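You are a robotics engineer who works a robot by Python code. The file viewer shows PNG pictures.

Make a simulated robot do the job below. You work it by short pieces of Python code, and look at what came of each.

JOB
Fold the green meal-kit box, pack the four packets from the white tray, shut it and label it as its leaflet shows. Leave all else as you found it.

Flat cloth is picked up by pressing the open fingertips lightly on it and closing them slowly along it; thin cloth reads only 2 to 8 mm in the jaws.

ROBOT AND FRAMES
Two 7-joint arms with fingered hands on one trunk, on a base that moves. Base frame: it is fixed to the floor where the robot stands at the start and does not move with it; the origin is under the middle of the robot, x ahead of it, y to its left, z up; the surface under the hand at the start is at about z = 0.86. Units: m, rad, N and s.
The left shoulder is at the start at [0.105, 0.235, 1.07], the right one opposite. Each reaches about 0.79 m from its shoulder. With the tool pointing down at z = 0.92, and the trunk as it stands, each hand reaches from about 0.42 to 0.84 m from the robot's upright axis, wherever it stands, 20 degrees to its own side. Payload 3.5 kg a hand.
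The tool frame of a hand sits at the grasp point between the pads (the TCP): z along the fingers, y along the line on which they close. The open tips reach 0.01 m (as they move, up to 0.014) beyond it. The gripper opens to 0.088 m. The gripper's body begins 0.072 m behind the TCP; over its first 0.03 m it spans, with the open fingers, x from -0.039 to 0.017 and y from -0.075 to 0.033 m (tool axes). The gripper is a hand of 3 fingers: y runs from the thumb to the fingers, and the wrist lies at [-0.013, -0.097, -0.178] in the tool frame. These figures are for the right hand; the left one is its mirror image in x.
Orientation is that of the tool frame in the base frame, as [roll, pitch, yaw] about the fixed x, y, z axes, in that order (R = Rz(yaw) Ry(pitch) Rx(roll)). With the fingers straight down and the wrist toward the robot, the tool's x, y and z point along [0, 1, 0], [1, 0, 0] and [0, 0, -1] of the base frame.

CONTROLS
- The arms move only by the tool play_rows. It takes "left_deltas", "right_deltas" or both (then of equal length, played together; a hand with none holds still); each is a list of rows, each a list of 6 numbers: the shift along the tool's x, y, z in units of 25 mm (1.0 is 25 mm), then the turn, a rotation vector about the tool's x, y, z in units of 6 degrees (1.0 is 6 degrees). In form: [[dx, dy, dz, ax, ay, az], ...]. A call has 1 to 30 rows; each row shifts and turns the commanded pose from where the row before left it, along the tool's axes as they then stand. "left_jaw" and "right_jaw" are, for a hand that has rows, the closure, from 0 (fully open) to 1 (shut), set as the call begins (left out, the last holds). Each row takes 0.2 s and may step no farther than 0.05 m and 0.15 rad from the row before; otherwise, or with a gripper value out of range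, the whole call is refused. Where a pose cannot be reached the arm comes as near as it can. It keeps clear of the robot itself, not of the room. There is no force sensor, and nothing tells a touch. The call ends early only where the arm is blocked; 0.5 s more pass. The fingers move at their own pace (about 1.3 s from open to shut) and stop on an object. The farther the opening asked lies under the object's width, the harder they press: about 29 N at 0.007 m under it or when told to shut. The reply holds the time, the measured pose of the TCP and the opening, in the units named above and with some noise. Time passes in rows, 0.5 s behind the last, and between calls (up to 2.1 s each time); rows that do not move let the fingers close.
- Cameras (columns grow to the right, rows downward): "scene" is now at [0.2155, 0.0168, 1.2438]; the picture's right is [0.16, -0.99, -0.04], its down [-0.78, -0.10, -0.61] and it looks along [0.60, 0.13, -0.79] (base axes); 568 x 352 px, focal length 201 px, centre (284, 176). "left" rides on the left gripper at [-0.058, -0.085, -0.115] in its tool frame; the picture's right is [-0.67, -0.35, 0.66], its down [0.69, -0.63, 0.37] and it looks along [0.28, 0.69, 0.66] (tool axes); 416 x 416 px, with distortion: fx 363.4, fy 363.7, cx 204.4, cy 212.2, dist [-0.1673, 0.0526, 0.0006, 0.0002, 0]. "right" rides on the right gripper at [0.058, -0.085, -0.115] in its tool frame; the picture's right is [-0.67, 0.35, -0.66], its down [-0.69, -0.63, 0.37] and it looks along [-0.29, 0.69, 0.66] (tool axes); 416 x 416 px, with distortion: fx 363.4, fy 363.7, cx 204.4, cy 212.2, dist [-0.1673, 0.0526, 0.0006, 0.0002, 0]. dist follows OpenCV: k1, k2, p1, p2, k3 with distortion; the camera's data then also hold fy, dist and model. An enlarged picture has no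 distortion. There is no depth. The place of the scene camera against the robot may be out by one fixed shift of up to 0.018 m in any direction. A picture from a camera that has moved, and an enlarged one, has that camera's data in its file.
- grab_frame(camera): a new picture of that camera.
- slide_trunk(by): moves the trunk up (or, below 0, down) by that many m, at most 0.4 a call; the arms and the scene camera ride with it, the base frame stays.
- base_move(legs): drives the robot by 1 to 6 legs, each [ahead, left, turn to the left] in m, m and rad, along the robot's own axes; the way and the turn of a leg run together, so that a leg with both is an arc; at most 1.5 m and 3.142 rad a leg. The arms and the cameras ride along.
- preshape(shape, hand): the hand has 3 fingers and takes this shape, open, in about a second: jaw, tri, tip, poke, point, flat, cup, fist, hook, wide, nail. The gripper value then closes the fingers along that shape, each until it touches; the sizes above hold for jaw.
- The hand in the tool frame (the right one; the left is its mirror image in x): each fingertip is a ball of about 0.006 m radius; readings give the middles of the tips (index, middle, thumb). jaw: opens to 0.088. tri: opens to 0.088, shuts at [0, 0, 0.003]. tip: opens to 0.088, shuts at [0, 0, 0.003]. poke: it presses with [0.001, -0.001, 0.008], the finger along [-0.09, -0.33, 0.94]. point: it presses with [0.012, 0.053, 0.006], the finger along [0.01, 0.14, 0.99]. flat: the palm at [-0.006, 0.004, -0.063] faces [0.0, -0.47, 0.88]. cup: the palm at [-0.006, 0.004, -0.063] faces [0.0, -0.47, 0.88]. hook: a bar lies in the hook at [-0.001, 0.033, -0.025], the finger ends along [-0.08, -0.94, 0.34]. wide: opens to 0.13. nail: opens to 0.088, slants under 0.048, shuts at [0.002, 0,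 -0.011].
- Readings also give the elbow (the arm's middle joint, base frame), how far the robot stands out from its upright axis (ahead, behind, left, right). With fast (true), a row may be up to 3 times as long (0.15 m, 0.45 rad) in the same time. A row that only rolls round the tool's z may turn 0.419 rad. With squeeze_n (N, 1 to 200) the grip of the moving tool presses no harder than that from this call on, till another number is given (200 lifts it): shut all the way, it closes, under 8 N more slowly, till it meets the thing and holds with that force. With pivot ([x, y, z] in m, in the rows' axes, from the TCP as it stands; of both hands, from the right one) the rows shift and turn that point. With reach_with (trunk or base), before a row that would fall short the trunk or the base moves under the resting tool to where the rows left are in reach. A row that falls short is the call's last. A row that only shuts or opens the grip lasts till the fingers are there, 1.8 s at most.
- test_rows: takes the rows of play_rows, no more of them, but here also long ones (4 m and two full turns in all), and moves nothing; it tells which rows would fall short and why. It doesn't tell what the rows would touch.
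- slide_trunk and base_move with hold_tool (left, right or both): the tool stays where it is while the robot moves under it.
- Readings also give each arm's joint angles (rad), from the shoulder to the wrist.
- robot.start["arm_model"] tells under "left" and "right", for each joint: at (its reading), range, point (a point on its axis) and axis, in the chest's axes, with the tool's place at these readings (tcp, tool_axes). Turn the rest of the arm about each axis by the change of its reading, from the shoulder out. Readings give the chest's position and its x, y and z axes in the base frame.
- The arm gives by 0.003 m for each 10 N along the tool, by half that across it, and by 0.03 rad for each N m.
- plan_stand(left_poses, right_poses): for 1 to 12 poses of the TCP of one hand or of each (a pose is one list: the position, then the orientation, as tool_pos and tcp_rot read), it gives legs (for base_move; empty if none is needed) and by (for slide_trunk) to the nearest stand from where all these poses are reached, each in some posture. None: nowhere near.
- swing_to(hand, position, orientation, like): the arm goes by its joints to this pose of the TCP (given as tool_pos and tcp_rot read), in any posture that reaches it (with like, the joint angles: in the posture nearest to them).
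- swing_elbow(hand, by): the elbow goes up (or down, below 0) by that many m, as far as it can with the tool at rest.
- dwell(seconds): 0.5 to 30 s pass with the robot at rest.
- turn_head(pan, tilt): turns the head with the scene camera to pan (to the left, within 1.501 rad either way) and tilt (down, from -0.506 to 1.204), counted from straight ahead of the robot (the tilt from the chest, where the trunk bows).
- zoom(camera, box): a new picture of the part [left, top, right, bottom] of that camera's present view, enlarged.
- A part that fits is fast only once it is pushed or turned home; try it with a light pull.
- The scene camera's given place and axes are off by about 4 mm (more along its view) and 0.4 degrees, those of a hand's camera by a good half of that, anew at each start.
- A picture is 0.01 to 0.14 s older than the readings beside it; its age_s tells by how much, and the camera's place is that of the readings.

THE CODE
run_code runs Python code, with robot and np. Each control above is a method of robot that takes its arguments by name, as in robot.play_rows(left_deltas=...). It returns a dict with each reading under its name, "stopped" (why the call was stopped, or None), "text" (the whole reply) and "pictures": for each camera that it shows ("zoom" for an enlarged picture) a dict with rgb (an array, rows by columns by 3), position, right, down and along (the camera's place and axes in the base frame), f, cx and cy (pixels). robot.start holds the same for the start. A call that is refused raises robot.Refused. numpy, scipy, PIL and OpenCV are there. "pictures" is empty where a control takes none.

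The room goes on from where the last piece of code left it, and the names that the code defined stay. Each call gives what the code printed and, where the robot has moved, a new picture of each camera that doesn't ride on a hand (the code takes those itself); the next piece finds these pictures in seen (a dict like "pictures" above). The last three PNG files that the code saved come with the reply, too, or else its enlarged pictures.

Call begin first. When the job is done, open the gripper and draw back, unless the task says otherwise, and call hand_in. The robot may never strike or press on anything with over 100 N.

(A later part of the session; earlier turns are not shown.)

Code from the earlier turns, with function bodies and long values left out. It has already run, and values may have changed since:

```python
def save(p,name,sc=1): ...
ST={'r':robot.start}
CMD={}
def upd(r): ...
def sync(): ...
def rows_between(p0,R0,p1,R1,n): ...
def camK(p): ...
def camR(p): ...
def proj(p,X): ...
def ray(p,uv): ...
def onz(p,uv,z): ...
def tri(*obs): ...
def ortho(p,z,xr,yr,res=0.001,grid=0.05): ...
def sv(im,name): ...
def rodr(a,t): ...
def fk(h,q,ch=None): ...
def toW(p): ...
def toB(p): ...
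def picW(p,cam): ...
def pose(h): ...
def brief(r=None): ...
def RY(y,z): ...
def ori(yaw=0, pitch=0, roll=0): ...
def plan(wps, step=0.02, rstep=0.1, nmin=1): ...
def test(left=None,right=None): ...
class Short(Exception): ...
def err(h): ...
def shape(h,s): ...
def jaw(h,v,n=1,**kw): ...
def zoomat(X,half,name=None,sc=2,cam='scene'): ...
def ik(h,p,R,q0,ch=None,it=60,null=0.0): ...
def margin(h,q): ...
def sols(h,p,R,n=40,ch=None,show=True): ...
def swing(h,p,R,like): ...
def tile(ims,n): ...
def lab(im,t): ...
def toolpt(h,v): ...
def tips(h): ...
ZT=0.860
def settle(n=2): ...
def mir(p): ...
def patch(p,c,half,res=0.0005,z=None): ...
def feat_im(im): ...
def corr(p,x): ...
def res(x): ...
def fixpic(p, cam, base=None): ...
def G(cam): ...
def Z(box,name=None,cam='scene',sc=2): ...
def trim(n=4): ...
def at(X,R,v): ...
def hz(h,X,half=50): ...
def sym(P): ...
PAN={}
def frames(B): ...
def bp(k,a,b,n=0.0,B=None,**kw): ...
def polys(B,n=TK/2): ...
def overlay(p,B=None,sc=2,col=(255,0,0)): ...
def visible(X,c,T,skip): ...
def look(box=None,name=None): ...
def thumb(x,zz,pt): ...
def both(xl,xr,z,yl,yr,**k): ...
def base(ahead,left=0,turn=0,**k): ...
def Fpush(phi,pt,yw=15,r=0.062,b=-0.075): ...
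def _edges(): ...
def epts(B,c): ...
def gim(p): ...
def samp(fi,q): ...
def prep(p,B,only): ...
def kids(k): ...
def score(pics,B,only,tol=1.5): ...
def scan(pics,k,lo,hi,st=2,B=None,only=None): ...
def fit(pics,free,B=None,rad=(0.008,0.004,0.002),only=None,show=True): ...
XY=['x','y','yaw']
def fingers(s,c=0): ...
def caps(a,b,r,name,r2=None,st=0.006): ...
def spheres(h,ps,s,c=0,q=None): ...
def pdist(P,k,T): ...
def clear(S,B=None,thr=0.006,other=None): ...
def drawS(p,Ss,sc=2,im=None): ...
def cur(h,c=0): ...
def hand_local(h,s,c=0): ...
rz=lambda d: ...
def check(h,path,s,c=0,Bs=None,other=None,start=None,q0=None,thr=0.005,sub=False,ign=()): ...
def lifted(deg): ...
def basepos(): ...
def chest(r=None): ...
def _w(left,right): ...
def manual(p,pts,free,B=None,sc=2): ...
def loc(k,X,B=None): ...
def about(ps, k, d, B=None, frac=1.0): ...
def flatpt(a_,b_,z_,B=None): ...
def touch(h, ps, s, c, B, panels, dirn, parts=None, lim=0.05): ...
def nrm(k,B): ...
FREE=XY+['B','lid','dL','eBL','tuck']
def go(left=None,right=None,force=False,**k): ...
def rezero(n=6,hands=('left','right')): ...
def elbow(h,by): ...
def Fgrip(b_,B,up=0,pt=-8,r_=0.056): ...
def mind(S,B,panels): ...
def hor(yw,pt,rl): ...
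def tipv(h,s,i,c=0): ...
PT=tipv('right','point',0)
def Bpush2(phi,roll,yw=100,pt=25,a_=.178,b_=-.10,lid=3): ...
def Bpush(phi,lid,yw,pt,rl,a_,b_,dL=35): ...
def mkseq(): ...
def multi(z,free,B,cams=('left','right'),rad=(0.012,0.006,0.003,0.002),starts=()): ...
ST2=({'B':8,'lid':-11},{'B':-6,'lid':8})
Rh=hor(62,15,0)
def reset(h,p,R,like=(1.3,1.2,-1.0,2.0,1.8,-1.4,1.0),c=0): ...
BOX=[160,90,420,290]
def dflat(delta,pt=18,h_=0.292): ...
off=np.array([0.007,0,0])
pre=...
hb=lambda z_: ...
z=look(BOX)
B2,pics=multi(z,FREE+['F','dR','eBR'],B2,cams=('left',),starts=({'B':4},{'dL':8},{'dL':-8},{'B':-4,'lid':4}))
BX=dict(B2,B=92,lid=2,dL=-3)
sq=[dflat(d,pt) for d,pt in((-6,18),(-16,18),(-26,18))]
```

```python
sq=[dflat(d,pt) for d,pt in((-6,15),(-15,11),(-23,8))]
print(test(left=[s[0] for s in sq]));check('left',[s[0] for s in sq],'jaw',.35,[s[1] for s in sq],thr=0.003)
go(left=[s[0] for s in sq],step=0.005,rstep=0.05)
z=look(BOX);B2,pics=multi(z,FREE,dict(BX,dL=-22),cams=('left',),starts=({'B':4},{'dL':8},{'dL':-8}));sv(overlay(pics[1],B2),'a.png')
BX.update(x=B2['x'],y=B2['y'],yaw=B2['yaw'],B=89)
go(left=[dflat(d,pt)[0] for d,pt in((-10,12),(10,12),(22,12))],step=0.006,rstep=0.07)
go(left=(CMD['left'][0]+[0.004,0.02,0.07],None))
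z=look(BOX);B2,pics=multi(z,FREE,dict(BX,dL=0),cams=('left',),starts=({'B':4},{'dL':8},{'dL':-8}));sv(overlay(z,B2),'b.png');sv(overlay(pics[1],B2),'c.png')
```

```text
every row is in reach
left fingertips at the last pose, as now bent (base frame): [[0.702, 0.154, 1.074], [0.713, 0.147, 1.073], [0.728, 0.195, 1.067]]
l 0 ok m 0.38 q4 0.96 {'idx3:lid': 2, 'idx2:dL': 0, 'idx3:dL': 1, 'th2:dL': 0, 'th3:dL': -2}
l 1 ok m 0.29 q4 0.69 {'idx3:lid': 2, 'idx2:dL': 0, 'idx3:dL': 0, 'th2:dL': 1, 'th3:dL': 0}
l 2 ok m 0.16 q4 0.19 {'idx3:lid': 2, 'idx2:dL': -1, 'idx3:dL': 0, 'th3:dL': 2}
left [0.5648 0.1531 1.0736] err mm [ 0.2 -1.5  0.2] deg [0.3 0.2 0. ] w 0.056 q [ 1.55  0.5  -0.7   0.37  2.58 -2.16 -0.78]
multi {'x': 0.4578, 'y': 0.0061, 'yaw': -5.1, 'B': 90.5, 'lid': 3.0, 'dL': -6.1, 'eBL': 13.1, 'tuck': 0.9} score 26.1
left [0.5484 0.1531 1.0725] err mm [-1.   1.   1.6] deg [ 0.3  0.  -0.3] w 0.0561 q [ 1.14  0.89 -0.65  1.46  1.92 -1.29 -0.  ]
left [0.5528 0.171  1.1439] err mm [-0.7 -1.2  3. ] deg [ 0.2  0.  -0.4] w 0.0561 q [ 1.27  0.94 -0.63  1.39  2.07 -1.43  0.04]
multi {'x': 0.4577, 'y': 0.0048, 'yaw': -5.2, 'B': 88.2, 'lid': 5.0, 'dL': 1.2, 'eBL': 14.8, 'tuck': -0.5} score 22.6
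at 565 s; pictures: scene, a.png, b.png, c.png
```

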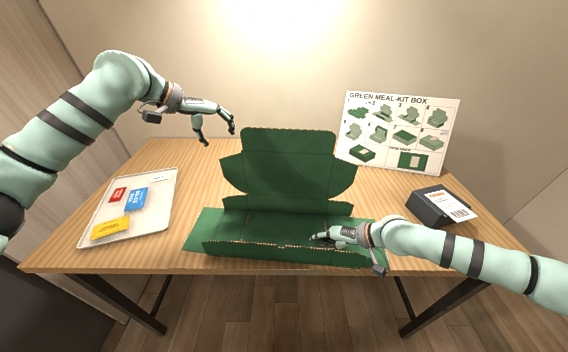

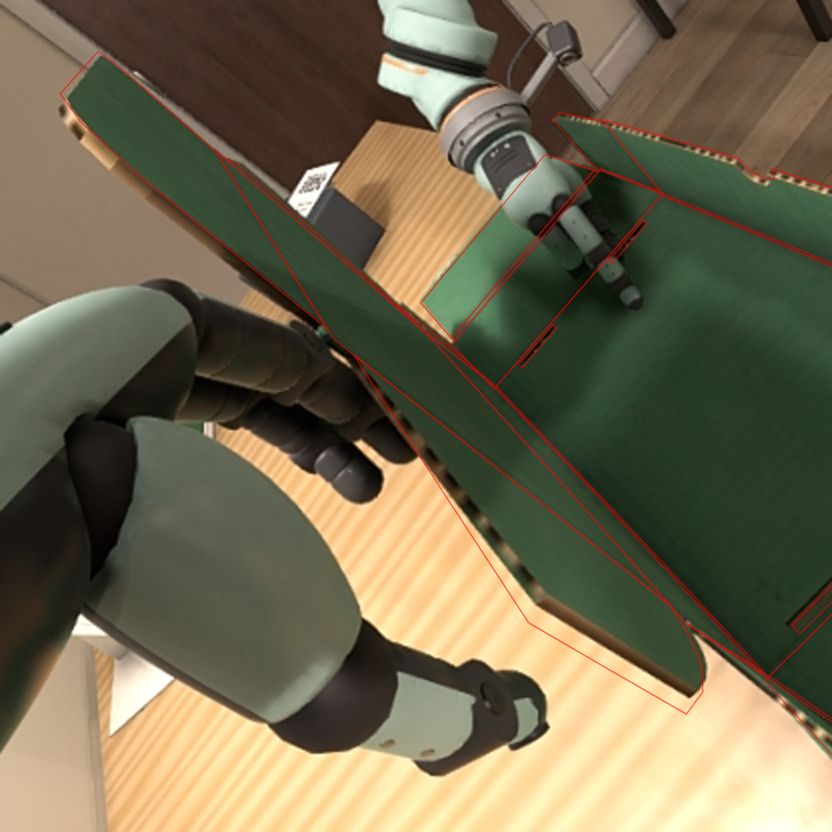

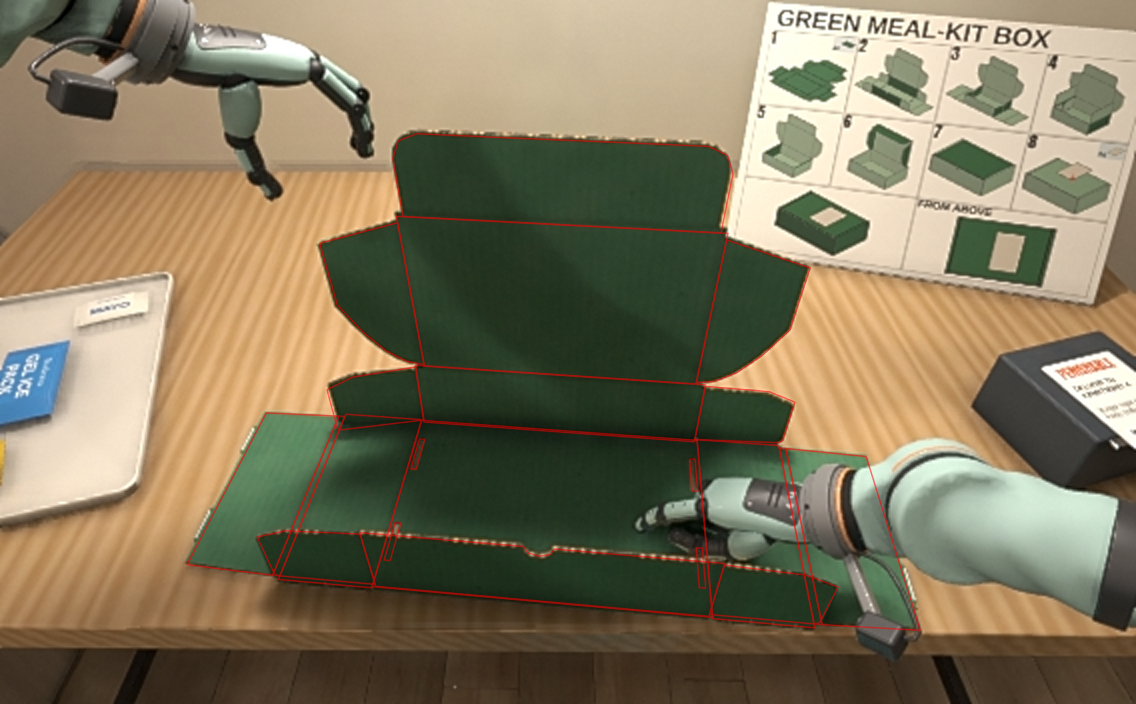

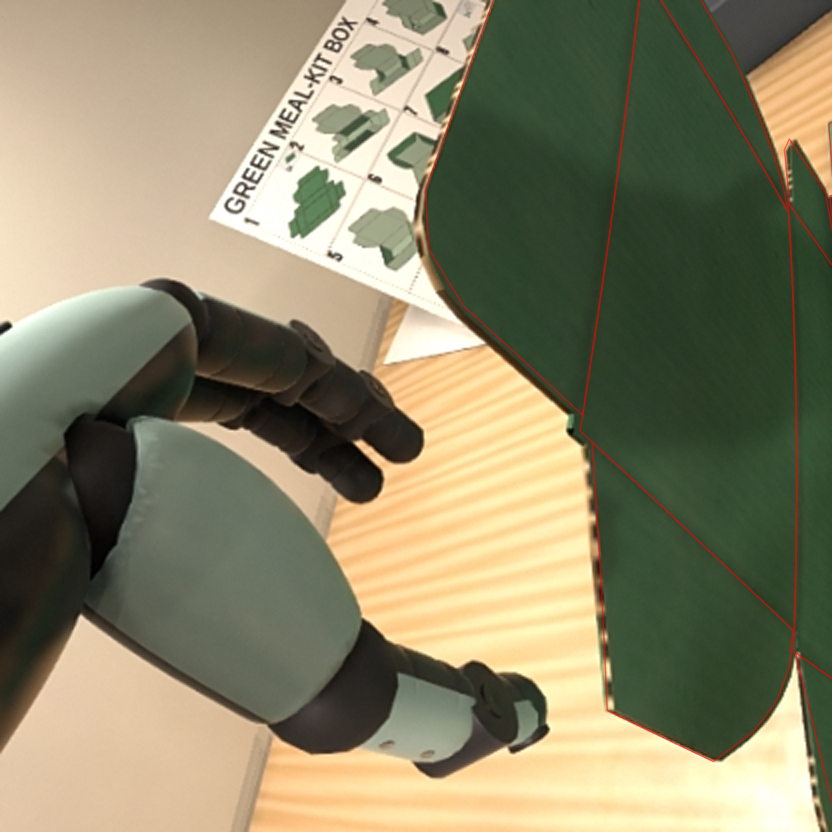

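```python
BX=dict(B2)
go(left=[([0.50,0.24,1.16],ori(-50,10)),([0.40,0.17,1.10],ori(-25,25))])
shape('left','point');settle(3);PTL=tipv('left','point',0)
def lidback(dB,dl,a_=0.30,b_=0.06): 
    B=dict(BX,B=BX['B']-dB,lid=BX['lid']-dl);return at(bp('lid',a_,b_,0.008,B=B),ori(-15,35),PTL),B
sq=[lidback(*x) for x in((-4,-3),(0,0),(6,5),(12,10),(18,14))]
check('left',[s[0] for s in sq],'point',0,[BX,BX]+[s[1] for s in sq[2:]],other=cur('right'));print(test(left=[s[0] for s in sq]))
go(left=sq[0][0]);go(left=[s[0] for s in sq[1:]],step=0.008)
z=look(BOX);B2,pics=multi(z,XY+['B','lid'],sq[-1][1],cams=('right',),starts=ST2);sv(overlay(z,B2),'a.png')
go(left=[s[0] for s in sq[-2::-1]],step=0.012)
z=look(BOX);B2,pics=multi(z,XY+['B','lid'],dict(BX,B=BX['B']-3,lid=BX['lid']-2),cams=('left',),starts=ST2);sv(overlay(z,B2),'b.png')
```

```text
left [0.3979 0.1691 1.1005] err mm [-2.1 -0.9  0.5] deg [ 0.2  0.1 -0.1] w 0.0561 q [ 0.81  1.31 -0.54  2.47  1.11 -1.26  1.33]
left point [[-0.0126, 0.052, 0.0011], [0.0083, -0.0059, -0.0455], [-0.0156, 0.0281, -0.0231]] 0.0
l 0 ok m 0.33 q4 2.19 {}
l 1 ok m 0.41 q4 2.10 {'idx3:lid': 1}
l 2 ok m 0.55 q4 1.97 {'idx3:lid': 1}
l 3 ok m 0.70 q4 1.81 {'idx3:lid': 1}
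l 4 ok m 0.85 q4 1.66 {'idx3:lid': 1}
every row is in reach
left fingertips at the last pose, as now bent (base frame): [[0.75, 0.052, 1.053], [0.697, 0.108, 1.063], [0.72, 0.067, 1.06]]
left [0.4728 0.083  1.0386] err mm [-2.   0.2 -1.5] deg [ 0.1  0.2 -0.4] w 0.0 q [ 0.83  0.76 -0.8   2.21  0.49 -1.48  1.5 ]
left [0.5921 0.0726 1.0249] err mm [-2.6  0.7 -1.1] deg [ 0.   0.1 -0.4] w 0.0 q [ 1.01  0.65 -0.86  1.69  0.42 -1.07  1.34]
multi {'x': 0.4579, 'y': 0.0062, 'yaw': -5.1, 'B': 66.0, 'lid': -3.3} score 20.7
left [0.4735 0.0831 1.0402] err mm [-1.3  0.3  0.1] deg [ 0.   0.1 -0.3] w 0.0 q [ 0.82  0.75 -0.79  2.2   0.49 -1.48  1.5 ]
multi {'x': 0.4578, 'y': 0.0051, 'yaw': -5.2, 'B': 77.1, 'lid': -4.9} score 15.6
at 580 s; pictures: scene, a.png, b.png
```

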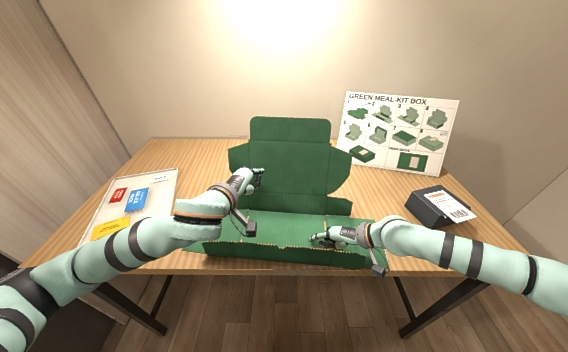

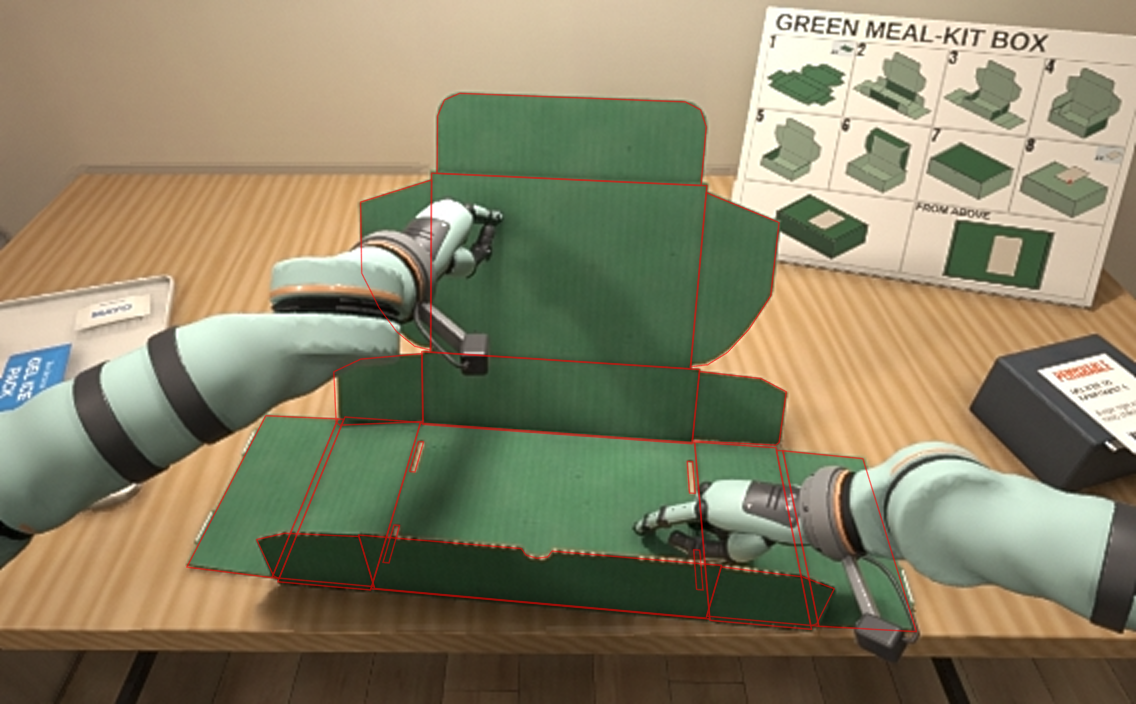

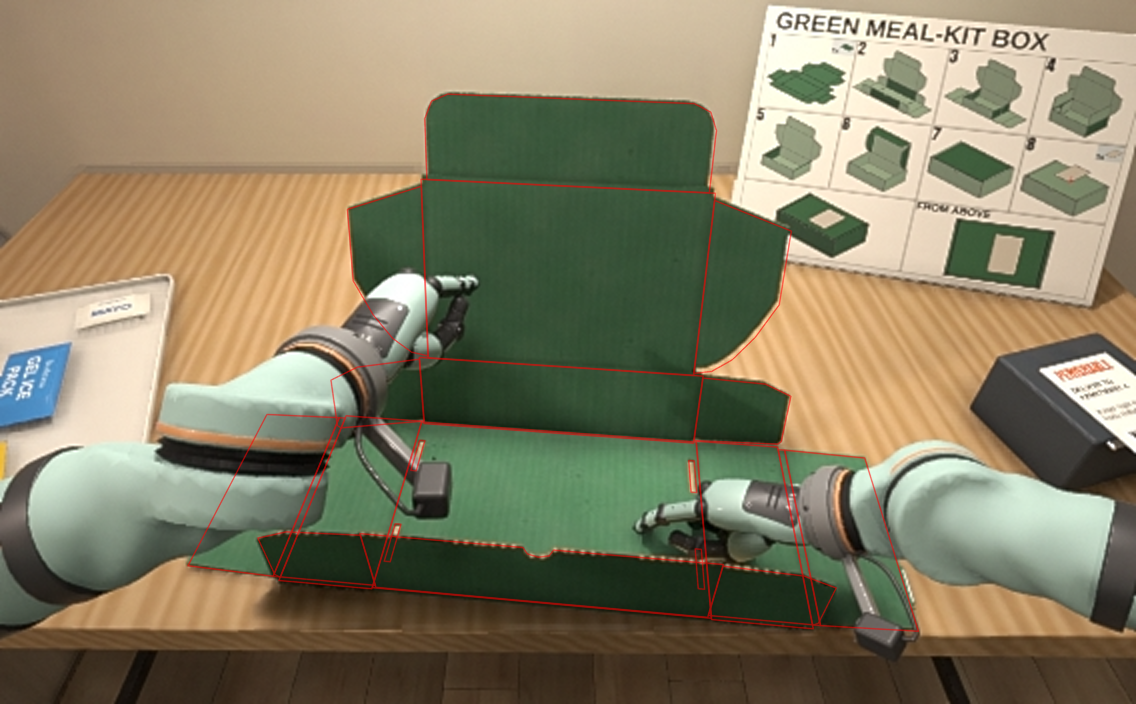

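```python
B2,pics=multi(z,XY+['B','lid','tuck','dL','dR','eBR'],dict(B2,B=74,lid=-2),cams=('left',),starts=ST2);BX=dict(B2,eBL=10)
def push(h,s,k,ang,a_,b_,R,B=None,parts=('idx','mid','th'),c=0,ti=0,panels=None,**kw):
    B=dict(B or BX,**kw);B[k]=ang
    return touch(h,at(bp(k,a_,b_,-0.008,B=B),R,tipv(h,s,ti,c)),s,c,B,panels or [k],nrm(k,B),parts,0.03),B
def wy(yw,pt,rl=0): return hor(BX['yaw']+yw,pt,rl)
# nudge B from behind, just inside the ear hinge
sB=[push('left','point','B',f,.145,.118,wy(-88,22),eBL=20) for f in(70,78,86,93)]
tB=sB[0][0][0]+sB[0][0][1].apply(PTL)
pre=[at(tB+[-0.08,0.17,0.12],wy(-60,22),PTL),at(tB+[0.005,0.125,0.02],wy(-85,22),PTL),at(tB+[0.008,0.06,0],wy(-88,22),PTL)]
q=check('left',pre+[s[0] for s in sB],'point',0,[BX]*4+[s[1] for s in sB[1:]],thr=0.004);print(q);print(test(left=pre+[s[0] for s in sB]))
```

```text
multi {'x': 0.4579, 'y': 0.0059, 'yaw': -5.2, 'B': 77.8, 'lid': -9.9, 'tuck': 5.6, 'dL': -0.8, 'dR': -8.0, 'eBR': -6.9} score 18.4
l 0 ok m 0.03 q4 1.30 {}
l 1 IKERR 0.071 m 0.08 q4 0.11 {}
l 2 IKERR 0.072 m 0.08 q4 0.11 {}
l 3 IKERR 0.054 m 0.08 q4 0.11 {'idx1:dL': 0, 'palm:dL': -1}
l 4 IKERR 0.050 m 0.48 q4 0.51 {'idx2:B': 0, 'idx3:B': 1, 'idx2:lid': 1, 'idx3:lid': 2, 'idx2:eBL': 2, 'th3:eBL': 3, 'idx1:dL': -8, 'idx2:dL': -4, 'idx3:dL': 3, 'mid1:dL': 2, 'palm:dL': -3}
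l 5 IKERR 0.035 m 0.08 q4 0.11 {'idx2:B': 0, 'idx3:B': 0, 'idx2:lid': 1, 'idx3:lid': 1, 'idx2:eBL': 2, 'th3:eBL': 2, 'idx1:dL': -6, 'idx2:dL': -3, 'idx3:dL': 2, 'palm:dL': -4}
l 6 IKERR 0.032 m 0.48 q4 0.51 {'idx2:B': 0, 'idx3:B': 0, 'idx2:lid': 1, 'idx3:lid': 2, 'idx2:eBL': 2, 'th3:eBL': 2, 'idx1:dL': -1, 'idx2:dL': -1, 'idx3:dL': 3, 'palm:dL': -2}
[ 1.3134  0.6054 -1.4414  0.511  -0.7962  1.5283  0.8573]
left hand would fall short: row 7, 8, 9, 10, 11, 12, 13, 14, 15 (row 7: the arm is stretched; short by 0.012 m and 0.035 rad; the last pose is in reach with the trunk moved by -0.15 m; with reach_with the robot looks for a place from which the rows are in reach)
left fingertips at the last pose, as now bent (base frame): [[0.701, 0.14, 0.916], [0.743, 0.199, 0.943], [0.708, 0.17, 0.931]]
at 580 s; pictures: scene
```

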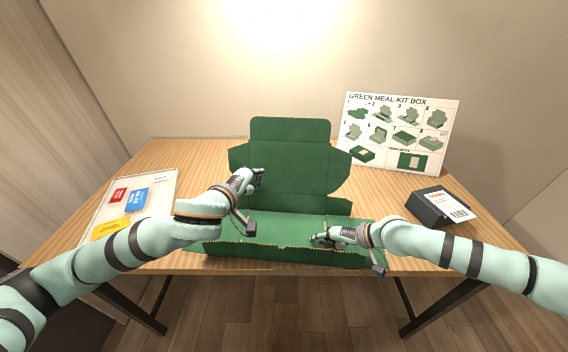

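```python
BX.update(B=76,lid=-6,tuck=2,dR=-3,eBR=-2)
def earpath(h,k,s,yw,pt,angs,rad=0.069,hgt=0.042,B=None,yw2=None):
    sg=1 if k[-1]=='L' else -1;sa=1 if k[1]=='B' else -1;out=[]
    for i,e in enumerate(angs):
        y_=yw if yw2 is None else yw+(yw2-yw)*i/(len(angs)-1)
        Bk=dict(B or BX);Bk[k]=e
        out.append((at(bp(k,sa*(.086+hgt),sg*(.131+rad),-0.0078,B=Bk),wy(sg*y_,pt),tipv(h,s,0)),Bk))
    return out
def evalpath(h,s,sq,k):
    m1=9;m2=9;mq=9;q=np.array(ST['r'][h+'_joint angles']);ee=0
    for ps,B in sq:
        S=spheres(h,ps,s);nt=S[2]!='idx3'
        m1=min(m1,mind(S,B,[x for x in PAN if x!=k]),(S[0][:,2]-S[1]).min()-ZT-0.002);m2=min(m2,mind((S[0][nt],S[1][nt]),B,[k]))
        q,e,_=ik(h,ps[0],ps[1],q,it=40);ee=max(ee,e);mq=min(mq,margin(h,q),q[3]-0.3)
    return round(float(m1),3),round(float(m2),3),round(float(mq),2),round(float(ee),3)
angs=[0,25,50,75,105]
for s,pts_ in(('poke',(15,25,35)),('point',(0,12,24))):
    for yw in(-35,-50,-65):
        for pt in pts_: print(s,yw,pt,evalpath('left',s,earpath('left','eBL',s,yw,pt,angs),'eBL'))
```

```text
poke -35 15 (0.016, -0.005, 0.05, 0.0)
poke -35 25 (0.028, -0.005, 0.71, 0.0)
poke -35 35 (0.024, -0.007, 0.71, 0.0)
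poke -50 15 (0.017, -0.007, 0.05, 0.0)
poke -50 25 (0.028, -0.006, 0.51, 0.0)
poke -50 35 (0.028, -0.007, 0.76, 0.0)
poke -65 15 (0.015, -0.007, 0.07, 0.0)
poke -65 25 (0.025, -0.007, 0.4, 0.0)
poke -65 35 (0.032, -0.007, 0.28, 0.0)
point -35 0 (0.032, -0.006, 0.69, 0.0)
point -35 12 (0.032, -0.007, 0.63, 0.0)
point -35 24 (0.03, -0.007, 0.65, 0.0)
point -50 0 (0.032, -0.005, 0.62, 0.0)
point -50 12 (0.032, -0.007, 0.04, 0.0)
point -50 24 (0.032, -0.007, 0.58, 0.0)
point -65 0 (0.032, -0.005, 0.37, 0.0)
point -65 12 (0.032, -0.006, 0.04, 0.0)
point -65 24 (0.032, -0.007, 0.17, 0.0)
at 580 s; pictures: none, as the robot has not moved
```

```python
def ear(h,k,angs,yws,pt=5,rads=0.071,hgt=0.040,B=None):
    sg=1 if k[-1]=='L' else -1;sa=1 if k[1]=='B' else -1
    rads=rads if isinstance(rads,list) else [rads]*len(angs)
    return [push(h,'point',k,e,sa*(.086+hgt),sg*(.131+r_),wy(sg*y_,pt),B=B) for e,y_,r_ in zip(angs,yws,rads)]
sq=ear('left','eBL',[-8,10,30,50,70,90,105],[-62,-62,-62,-62,-62,-62,-62],rads=[.073,.072,.069,.066,.064,.064,.064])
t0=sq[0][0][0]+sq[0][0][1].apply(PTL)
pre=[(np.array([0.45,0.22,1.04]),ori(-35,15)),at(t0+[-0.02,0.06,0.07],wy(-62,5),PTL),at(t0+[0.004,0.035,0.005],wy(-62,5),PTL)]
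q=check('left',pre+[s[0] for s in sq],'point',0,[BX]*4+[s[1] for s in sq[1:]],thr=0.006,other=cur('right'),sub=False);print(q);print(test(left=pre+[s[0] for s in sq]))
```

```text
l 0 ok m 0.42 q4 2.09 {}
l 1 ok m 0.45 q4 0.83 {}
l 2 ok m 0.32 q4 0.36 {}
l 3 ok m 0.53 q4 0.60 {}
l 4 ok m 0.57 q4 0.88 {'idx1:eBL': 6, 'idx2:eBL': 0, 'idx3:eBL': 3}
l 5 ok m 0.61 q4 1.12 {'idx2:eBL': 0, 'idx3:eBL': 1}
l 6 ok m 0.67 q4 1.28 {'idx2:eBL': 0, 'idx3:eBL': 0}
l 7 ok m 0.73 q4 1.39 {'idx2:eBL': 0, 'idx3:eBL': 0}
l 8 ok m 0.79 q4 1.46 {'idx2:eBL': 1, 'idx3:eBL': 0}
l 9 ok m 0.83 q4 1.48 {'idx2:eBL': 1, 'idx3:eBL': 0}
[ 1.0246  0.9767 -1.0344  1.4779  2.0314 -0.9616 -0.4557]
every row is in reach
left fingertips at the last pose, as now bent (base frame): [[0.648, 0.167, 0.913], [0.662, 0.227, 0.959], [0.642, 0.191, 0.935]]
at 580 s; pictures: scene
```

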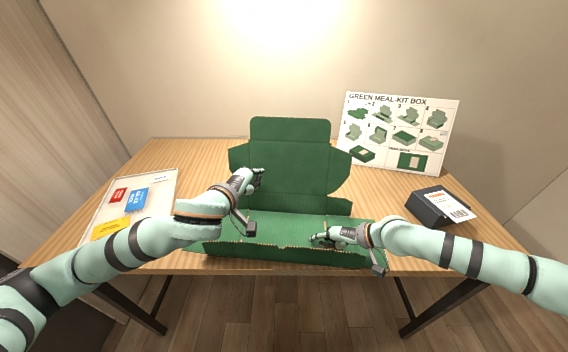

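```python
sq=ear('left','eBL',[-3,12,30,50,70,90,105],[-57,-60,-62,-62,-62,-62,-62],rads=[.073,.072,.069,.066,.064,.064,.064])
t0=sq[0][0][0]+sq[0][0][1].apply(PTL)
pre=[(np.array([0.45,0.22,1.04]),ori(-35,15)),at(t0+[-0.02,0.05,0.07],wy(-52,5),PTL),at(t0+[0.003,0.03,0.005],wy(-54,5),PTL)]
check('left',pre+[sq[0][0]],'point',0,BX,thr=0.006,sub=True)
go(left=pre);go(left=sq[0][0],step=0.008);save(look(BOX),'a.png',2)
go(left=[s[0] for s in sq[1:]],step=0.007)
z=look(BOX);B2,pics=multi(z,XY+['B','lid','eBL'],sq[-1][1],cams=('left',),starts=({'B':5},{'eBL':-10}));sv(overlay(z,B2),'b.png')
go(left=[s[0] for s in sq[-2:-5:-1]],step=0.01)
z=look(BOX);B2=scan([z,G('left')],'eBL',50,105,B=B2);B2,pics=multi(z,XY+['B','lid','eBL'],B2,cams=('left',),starts=({'B':5},{'eBL':-5}));sv(overlay(z,B2),'c.png')
```

```text
l 0 ok m 0.42 q4 2.09 {}
l 1 ok m 0.62 q4 1.15 {}
l 2 ok m 0.64 q4 0.85 {}
l 3 ok m 0.65 q4 0.85 {}
left [0.5753 0.2816 0.8955] err mm [-0.9  1.6  0.6] deg [ 0.1 -0.  -0. ] w 0.0 q [ 1.02  0.82 -0.8   0.9   2.16 -1.22 -0.73]
left [0.5763 0.2513 0.8912] err mm [0.4 0.5 1.3] deg [ 0.2 -0.  -0.2] w 0.0 q [ 1.04  0.77 -0.81  0.89  2.14 -1.23 -0.73]
left [0.4921 0.1785 0.9099] err mm [-0.8  0.4 -0.1] deg [ 0.1  0.  -0.1] w 0.0 q [ 0.95  0.95 -0.9   1.5   1.96 -1.05 -0.4 ]
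multi {'x': 0.4577, 'y': 0.0056, 'yaw': -5.1, 'B': 77.8, 'lid': 4.9, 'eBL': 103.8} score 20.6
left [0.5157 0.2343 0.905 ] err mm [-0.9 -0.6 -0.4] deg [ 0.1  0.2 -0.4] w 0.0 q [ 0.93  0.95 -0.84  1.31  2.12 -1.16 -0.6 ]
scan eBL 64.0 score 1.10 med 0.49
multi {'x': 0.4581, 'y': 0.0058, 'yaw': -5.2, 'B': 77.8, 'lid': 4.6, 'eBL': 64.8} score 19.9
at 592 s; pictures: scene, a.png, b.png, c.png
```

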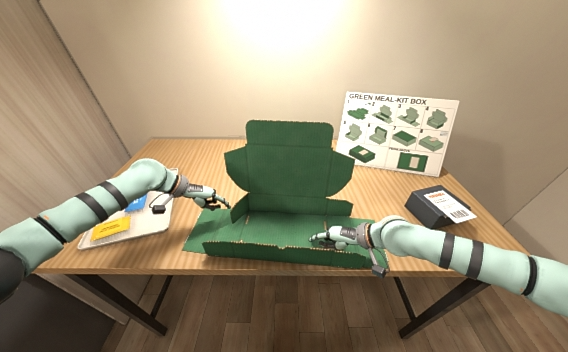

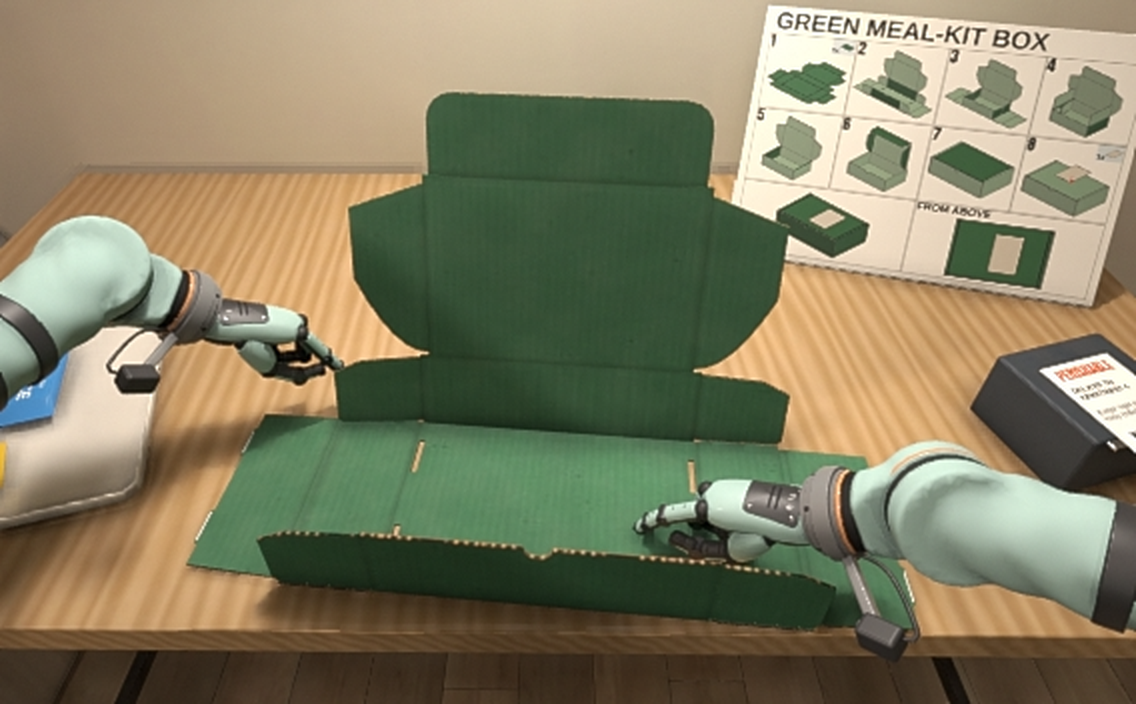

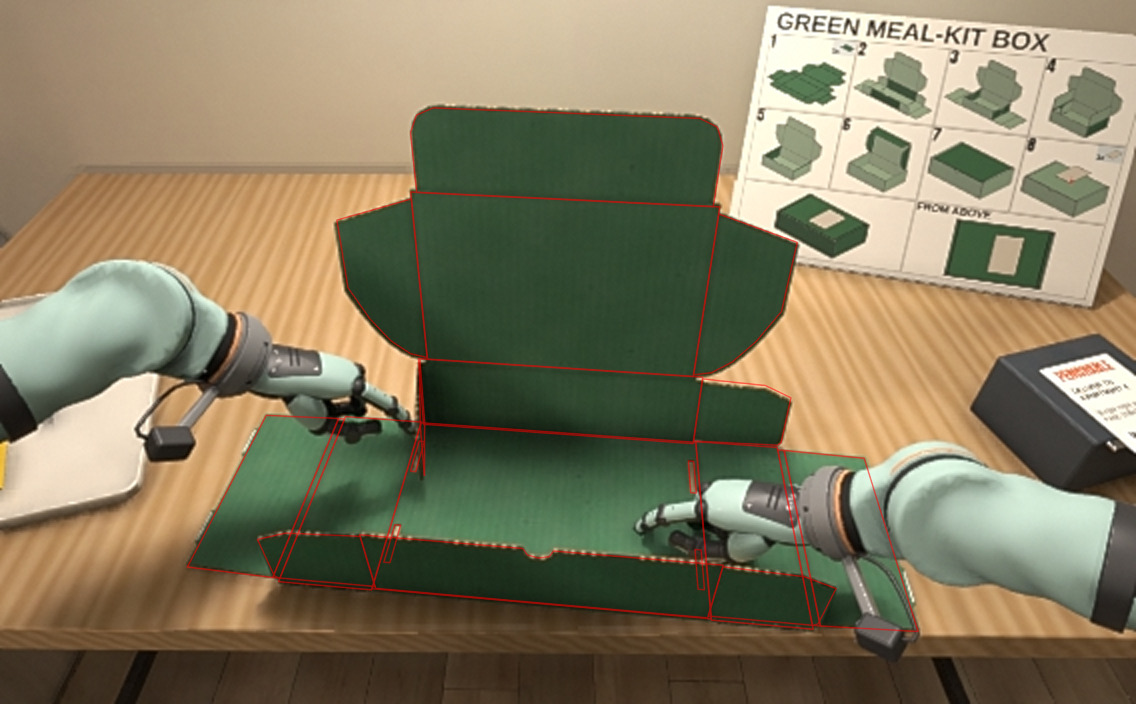

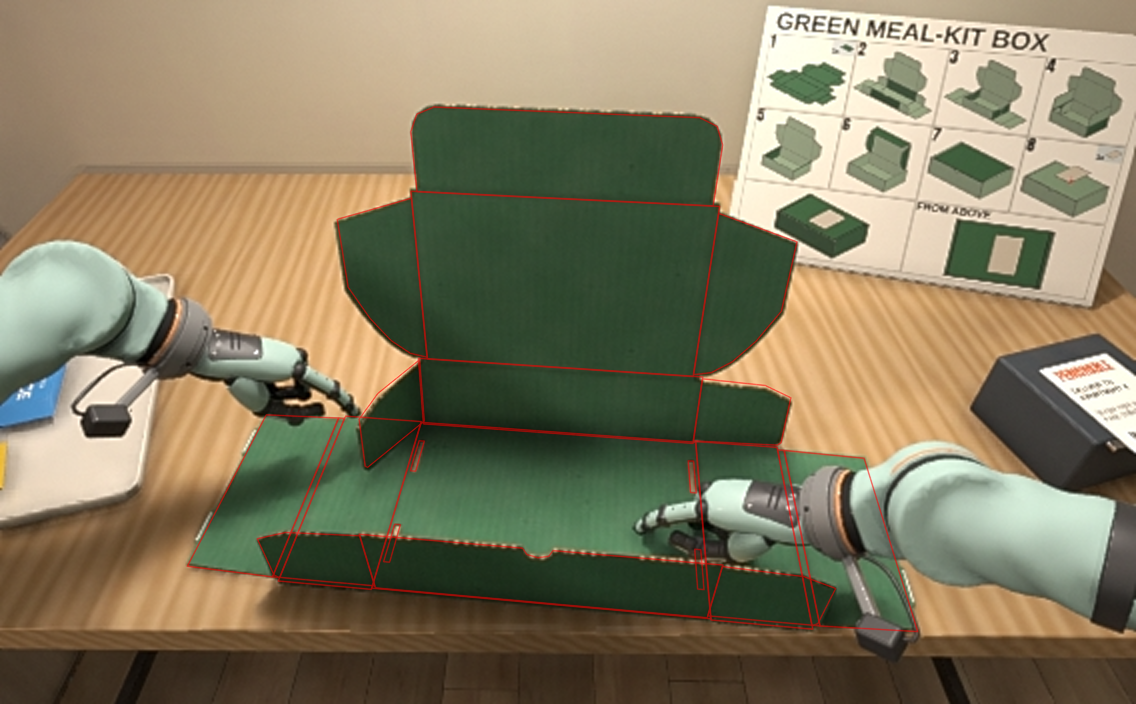

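```python
BX=dict(B2)
sq=ear('left','eBL',[60,80,100,115,127],[-62,-62,-60,-56,-52],rads=.064)
check('left',[s[0] for s in sq],'point',0,[s[1] for s in sq],thr=0.008,other=cur('right'),ign=('idx2:eBL','idx3:eBL'))
go(left=[s[0] for s in sq],step=0.008)
z=look(BOX);B2,pics=multi(z,XY+['B','lid','eBL'],sq[-1][1],cams=('left',),starts=({'B':5},{'eBL':-10}))
go(left=[s[0] for s in sq[-2::-1]],step=0.01)
z=look(BOX);B2=scan([z,G('left')],'eBL',70,110,B=B2);B2,pics=multi(z,XY+['B','lid','eBL'],B2,cams=('left',),starts=({'B':5},{'eBL':-5}));sv(overlay(z,B2),'c.png');BX=dict(B2)
sq=ear('left','eFL',[-12,5,30,55,80,100,115,127],[-45,-45,-50,-55,-62,-70,-75,-80],rads=.064,hgt=0.045)
t0=sq[0][0][0]+sq[0][0][1].apply(PTL)
pre=[at(tips('left')[0]+[0,0.05,0.07],wy(-60,5),PTL),at(t0+[-0.01,0.02,0.08],wy(-45,5),PTL)]
q=check('left',pre+[s[0] for s in sq],'point',0,[BX]*3+[s[1] for s in sq[1:]],thr=0.006,other=cur('right'),ign=('idx2:eFL','idx3:eFL'));print(q);print(test(left=pre+[s[0] for s in sq]))
```

```text
l 0 ok m 0.77 q4 1.35 {'idx1:eBL': 7}
l 1 ok m 0.83 q4 1.44 {}
l 2 ok m 0.93 q4 1.51 {}
l 3 ok m 0.95 q4 1.57 {}
l 4 ok m 0.91 q4 1.60 {}
left [0.4869 0.1529 0.9079] err mm [-1.   1.   1.3] deg [ 0.   0.3 -0.1] w 0.0805 q [ 0.97  0.96 -0.99  1.63  1.68 -0.9  -0.04]
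multi {'x': 0.4577, 'y': 0.0056, 'yaw': -5.1, 'B': 76.6, 'lid': 5.1, 'eBL': 122.6} score 20.0
left [0.505  0.226  0.9051] err mm [-2.7  0.8 -0.6] deg [ 0.  -0.1 -0.3] w 0.0805 q [ 0.93  0.98 -0.87  1.38  2.1  -1.11 -0.56]
scan eBL 82.0 score 1.44 med 0.62
multi {'x': 0.4578, 'y': 0.0059, 'yaw': -5.2, 'B': 75.3, 'lid': 5.2, 'eBL': 82.5} score 19.5
l 0 ok m 0.62 q4 1.41 {}
l 1 ok m 0.25 q4 2.27 {}
l 2 ok m 0.35 q4 2.17 {}
l 3 ok m 0.42 q4 2.10 {}
l 4 ok m 0.56 q4 1.95 {}
l 5 ok m 0.69 q4 1.82 {}
l 6 ok m 0.80 q4 1.71 {}
l 7 ok m 0.80 q4 1.61 {}
l 8 ok m 0.75 q4 1.57 {}
l 9 ok m 0.71 q4 1.54 {}
[ 0.9515  0.9451 -0.9599  1.5383  2.1553 -1.164  -0.6585]
every row is in reach
left fingertips at the last pose, as now bent (base frame): [[0.58, 0.165, 0.905], [0.613, 0.223, 0.949], [0.583, 0.194, 0.926]]
at 597 s; pictures: scene, c.png
```

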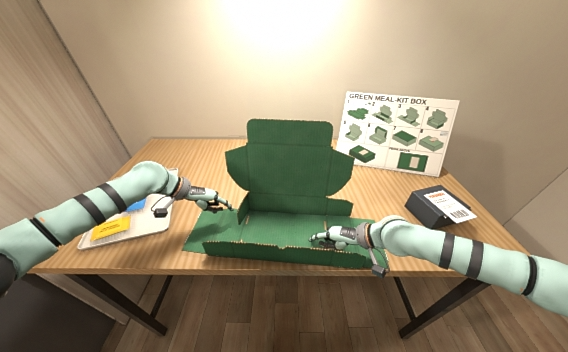

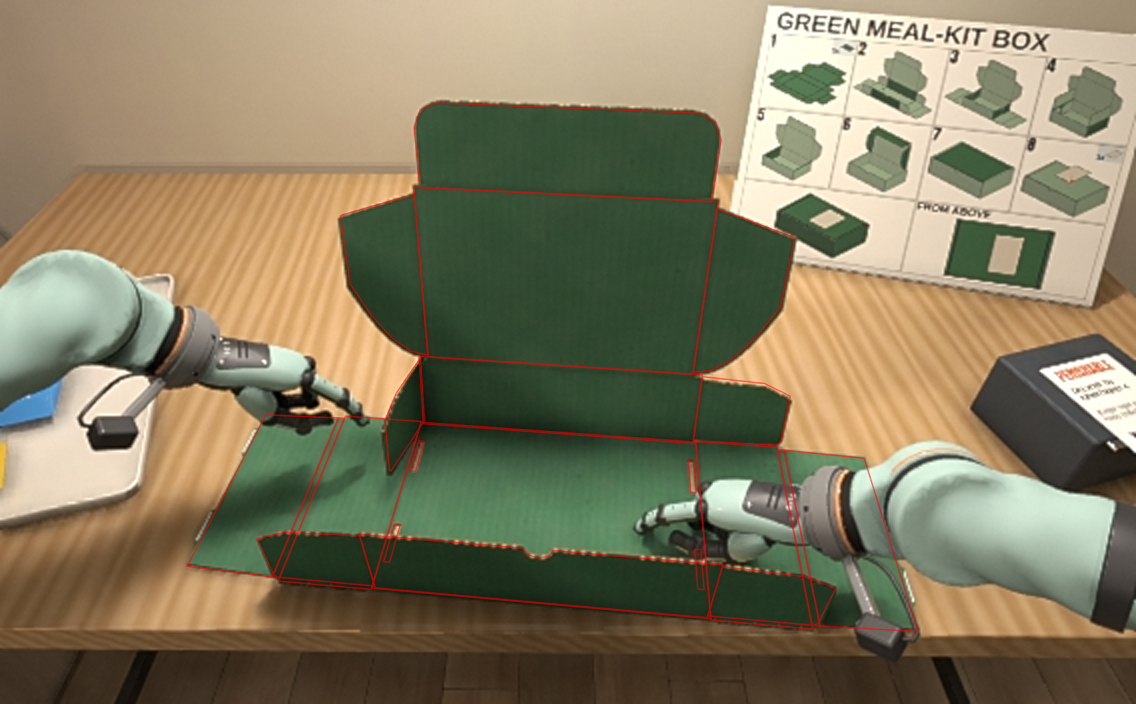

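```python
go(left=pre);go(left=sq[0][0],step=0.012)
go(left=[s[0] for s in sq[1:]],step=0.008)
z=look(BOX);B2,pics=multi(z,XY+['F','eFL'],sq[-1][1],cams=('left',),starts=({'eFL':-10},));sv(overlay(z,B2),'a.png')
go(left=[s[0] for s in sq[-2:-6:-1]],step=0.012)
z=look(BOX);B2=scan([z,G('left')],'eFL',66,110,B=B2);B2,pics=multi(z,XY+['F','eFL','eBL','B','lid'],B2,cams=('left',),starts=({'eFL':-5},));sv(overlay(z,B2),'c.png');BX=dict(B2)
```

```text
left [0.3317 0.2764 0.9804] err mm [-1.3  0.8 -0.6] deg [ 0.4 -0.3 -0.1] w 0.0805 q [ 0.59  1.74 -0.76  2.29  1.8  -0.59 -0.02]
left [0.3433 0.2558 0.9009] err mm [ 0.3  0.2 -0.1] deg [ 0.1 -0.  -0.1] w 0.0805 q [ 0.53  1.48 -0.85  2.18  1.43 -0.61  0.13]
left [0.442  0.1636 0.9018] err mm [-2.2  2.4  1.4] deg [-0.1 -0.1 -0.1] w 0.0 q [ 0.94  0.96 -0.95  1.57  2.15 -1.16 -0.65]
multi {'x': 0.4682, 'y': 0.0027, 'yaw': -8.3, 'F': 87.7, 'eFL': 118.4} score 2.8
left [0.4179 0.2343 0.9013] err mm [-2.  -0.3  0.9] deg [ 0.2 -0.2 -0.2] w 0.0806 q [ 0.76  1.24 -0.92  1.85  1.83 -0.81 -0.28]
scan eFL 90.0 score 0.54 med 0.27
multi {'x': 0.4676, 'y': 0.0029, 'yaw': -9.2, 'F': 90.7, 'eFL': 92.3, 'eBL': 74.6, 'B': 87.7, 'lid': -22.6} score 3.5
at 610 s; pictures: scene, a.png, c.png
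```

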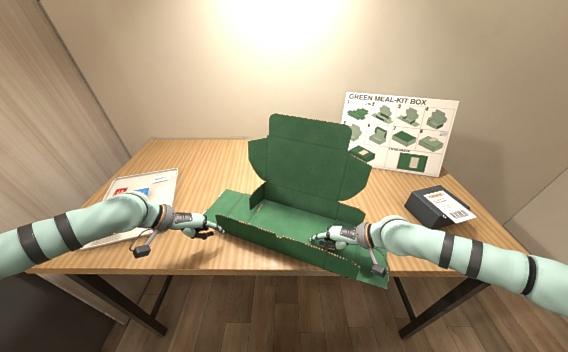

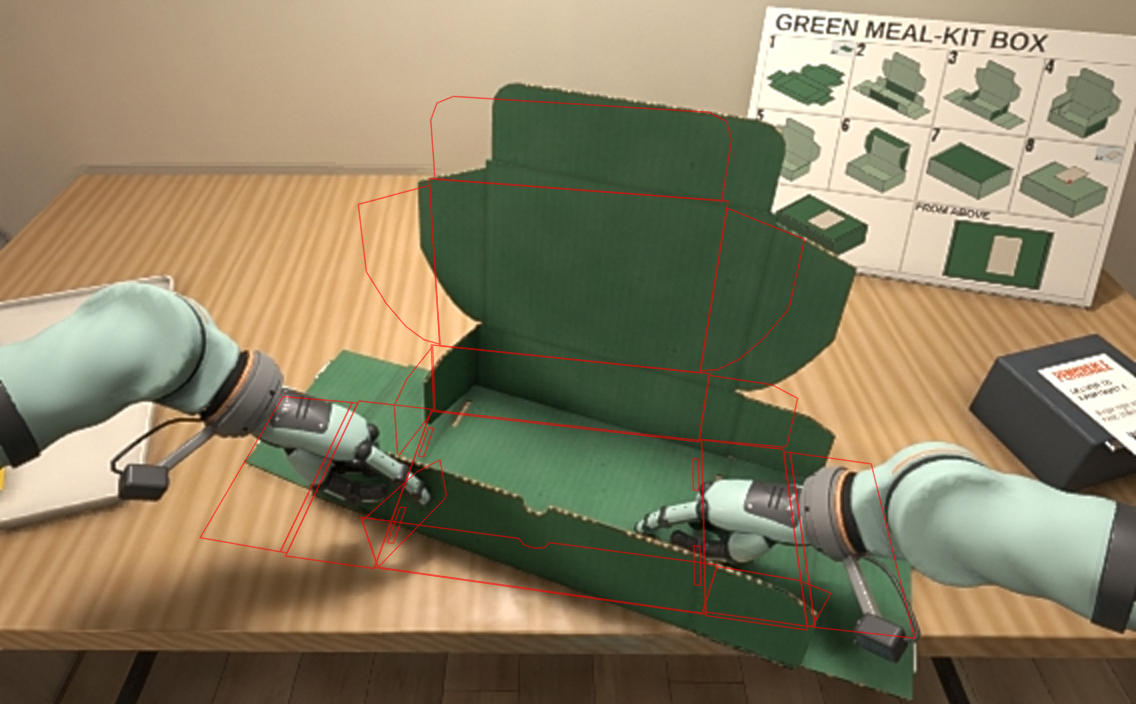

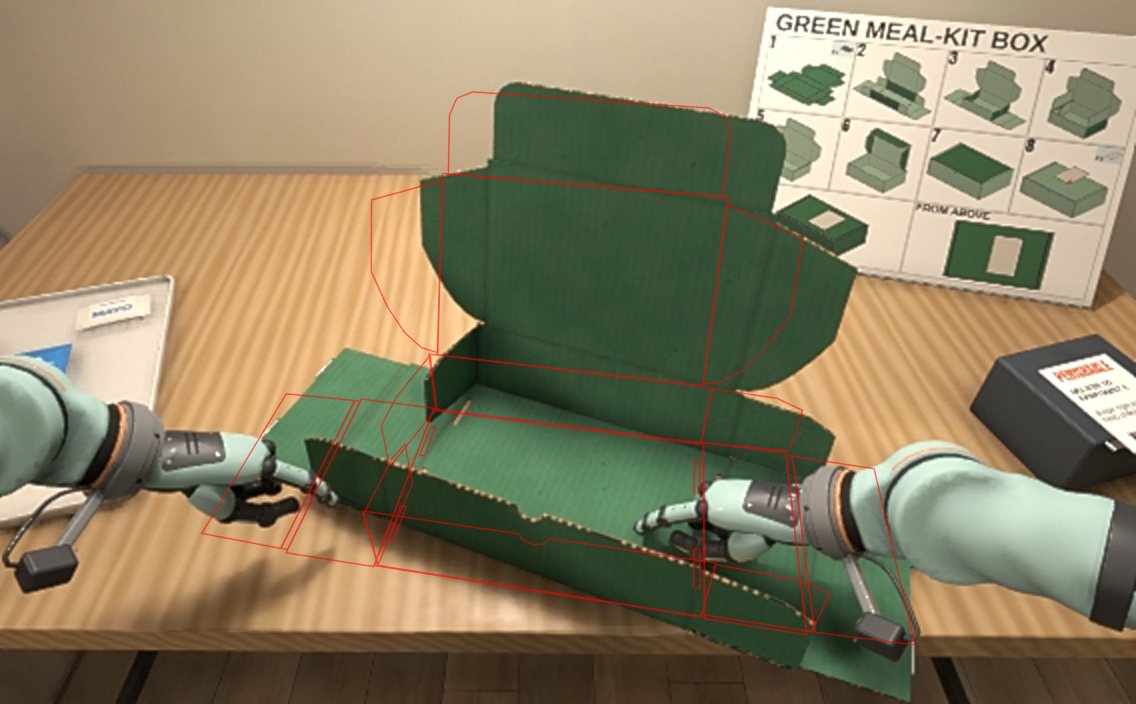

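```python
B2=manual(z,[('IL',.0815,.289,(345,348)),('IR',-.0815,-.289,(910,702)),('eFL',-.144,.213,(305,440)),('lid',.33,.1225,(490,158)),('dR',.301,-.188,(857,269)),('dL',.301,.188,(421,180)),('F',-.151,0,(531,522)),('eFR',-.144,-.213,(815,624))],XY+['B','lid','F'],B=dict(BX,eFL=0,B=76,lid=4,eBL=82))
BX,pics=multi(z,XY+['F','eFL','eBL','B','lid','SL','SR'],B2,cams=('left',));sv(overlay(z),'a.png');sv(overlay(pics[1]),'b.png')
```

```text
manual {'x': 0.4825, 'y': -0.0102, 'yaw': -21.5, 'B': 85.4, 'lid': -7.4, 'F': 94.7} rms 0.9
multi {'x': 0.4807, 'y': -0.0084, 'yaw': -21.2, 'F': 93.7, 'eFL': 3.8, 'eBL': 88.1, 'B': 74.9, 'lid': 6.4, 'SL': -0.1, 'SR': 0.8} score 19.8
at 610 s; pictures: a.png, b.png
```

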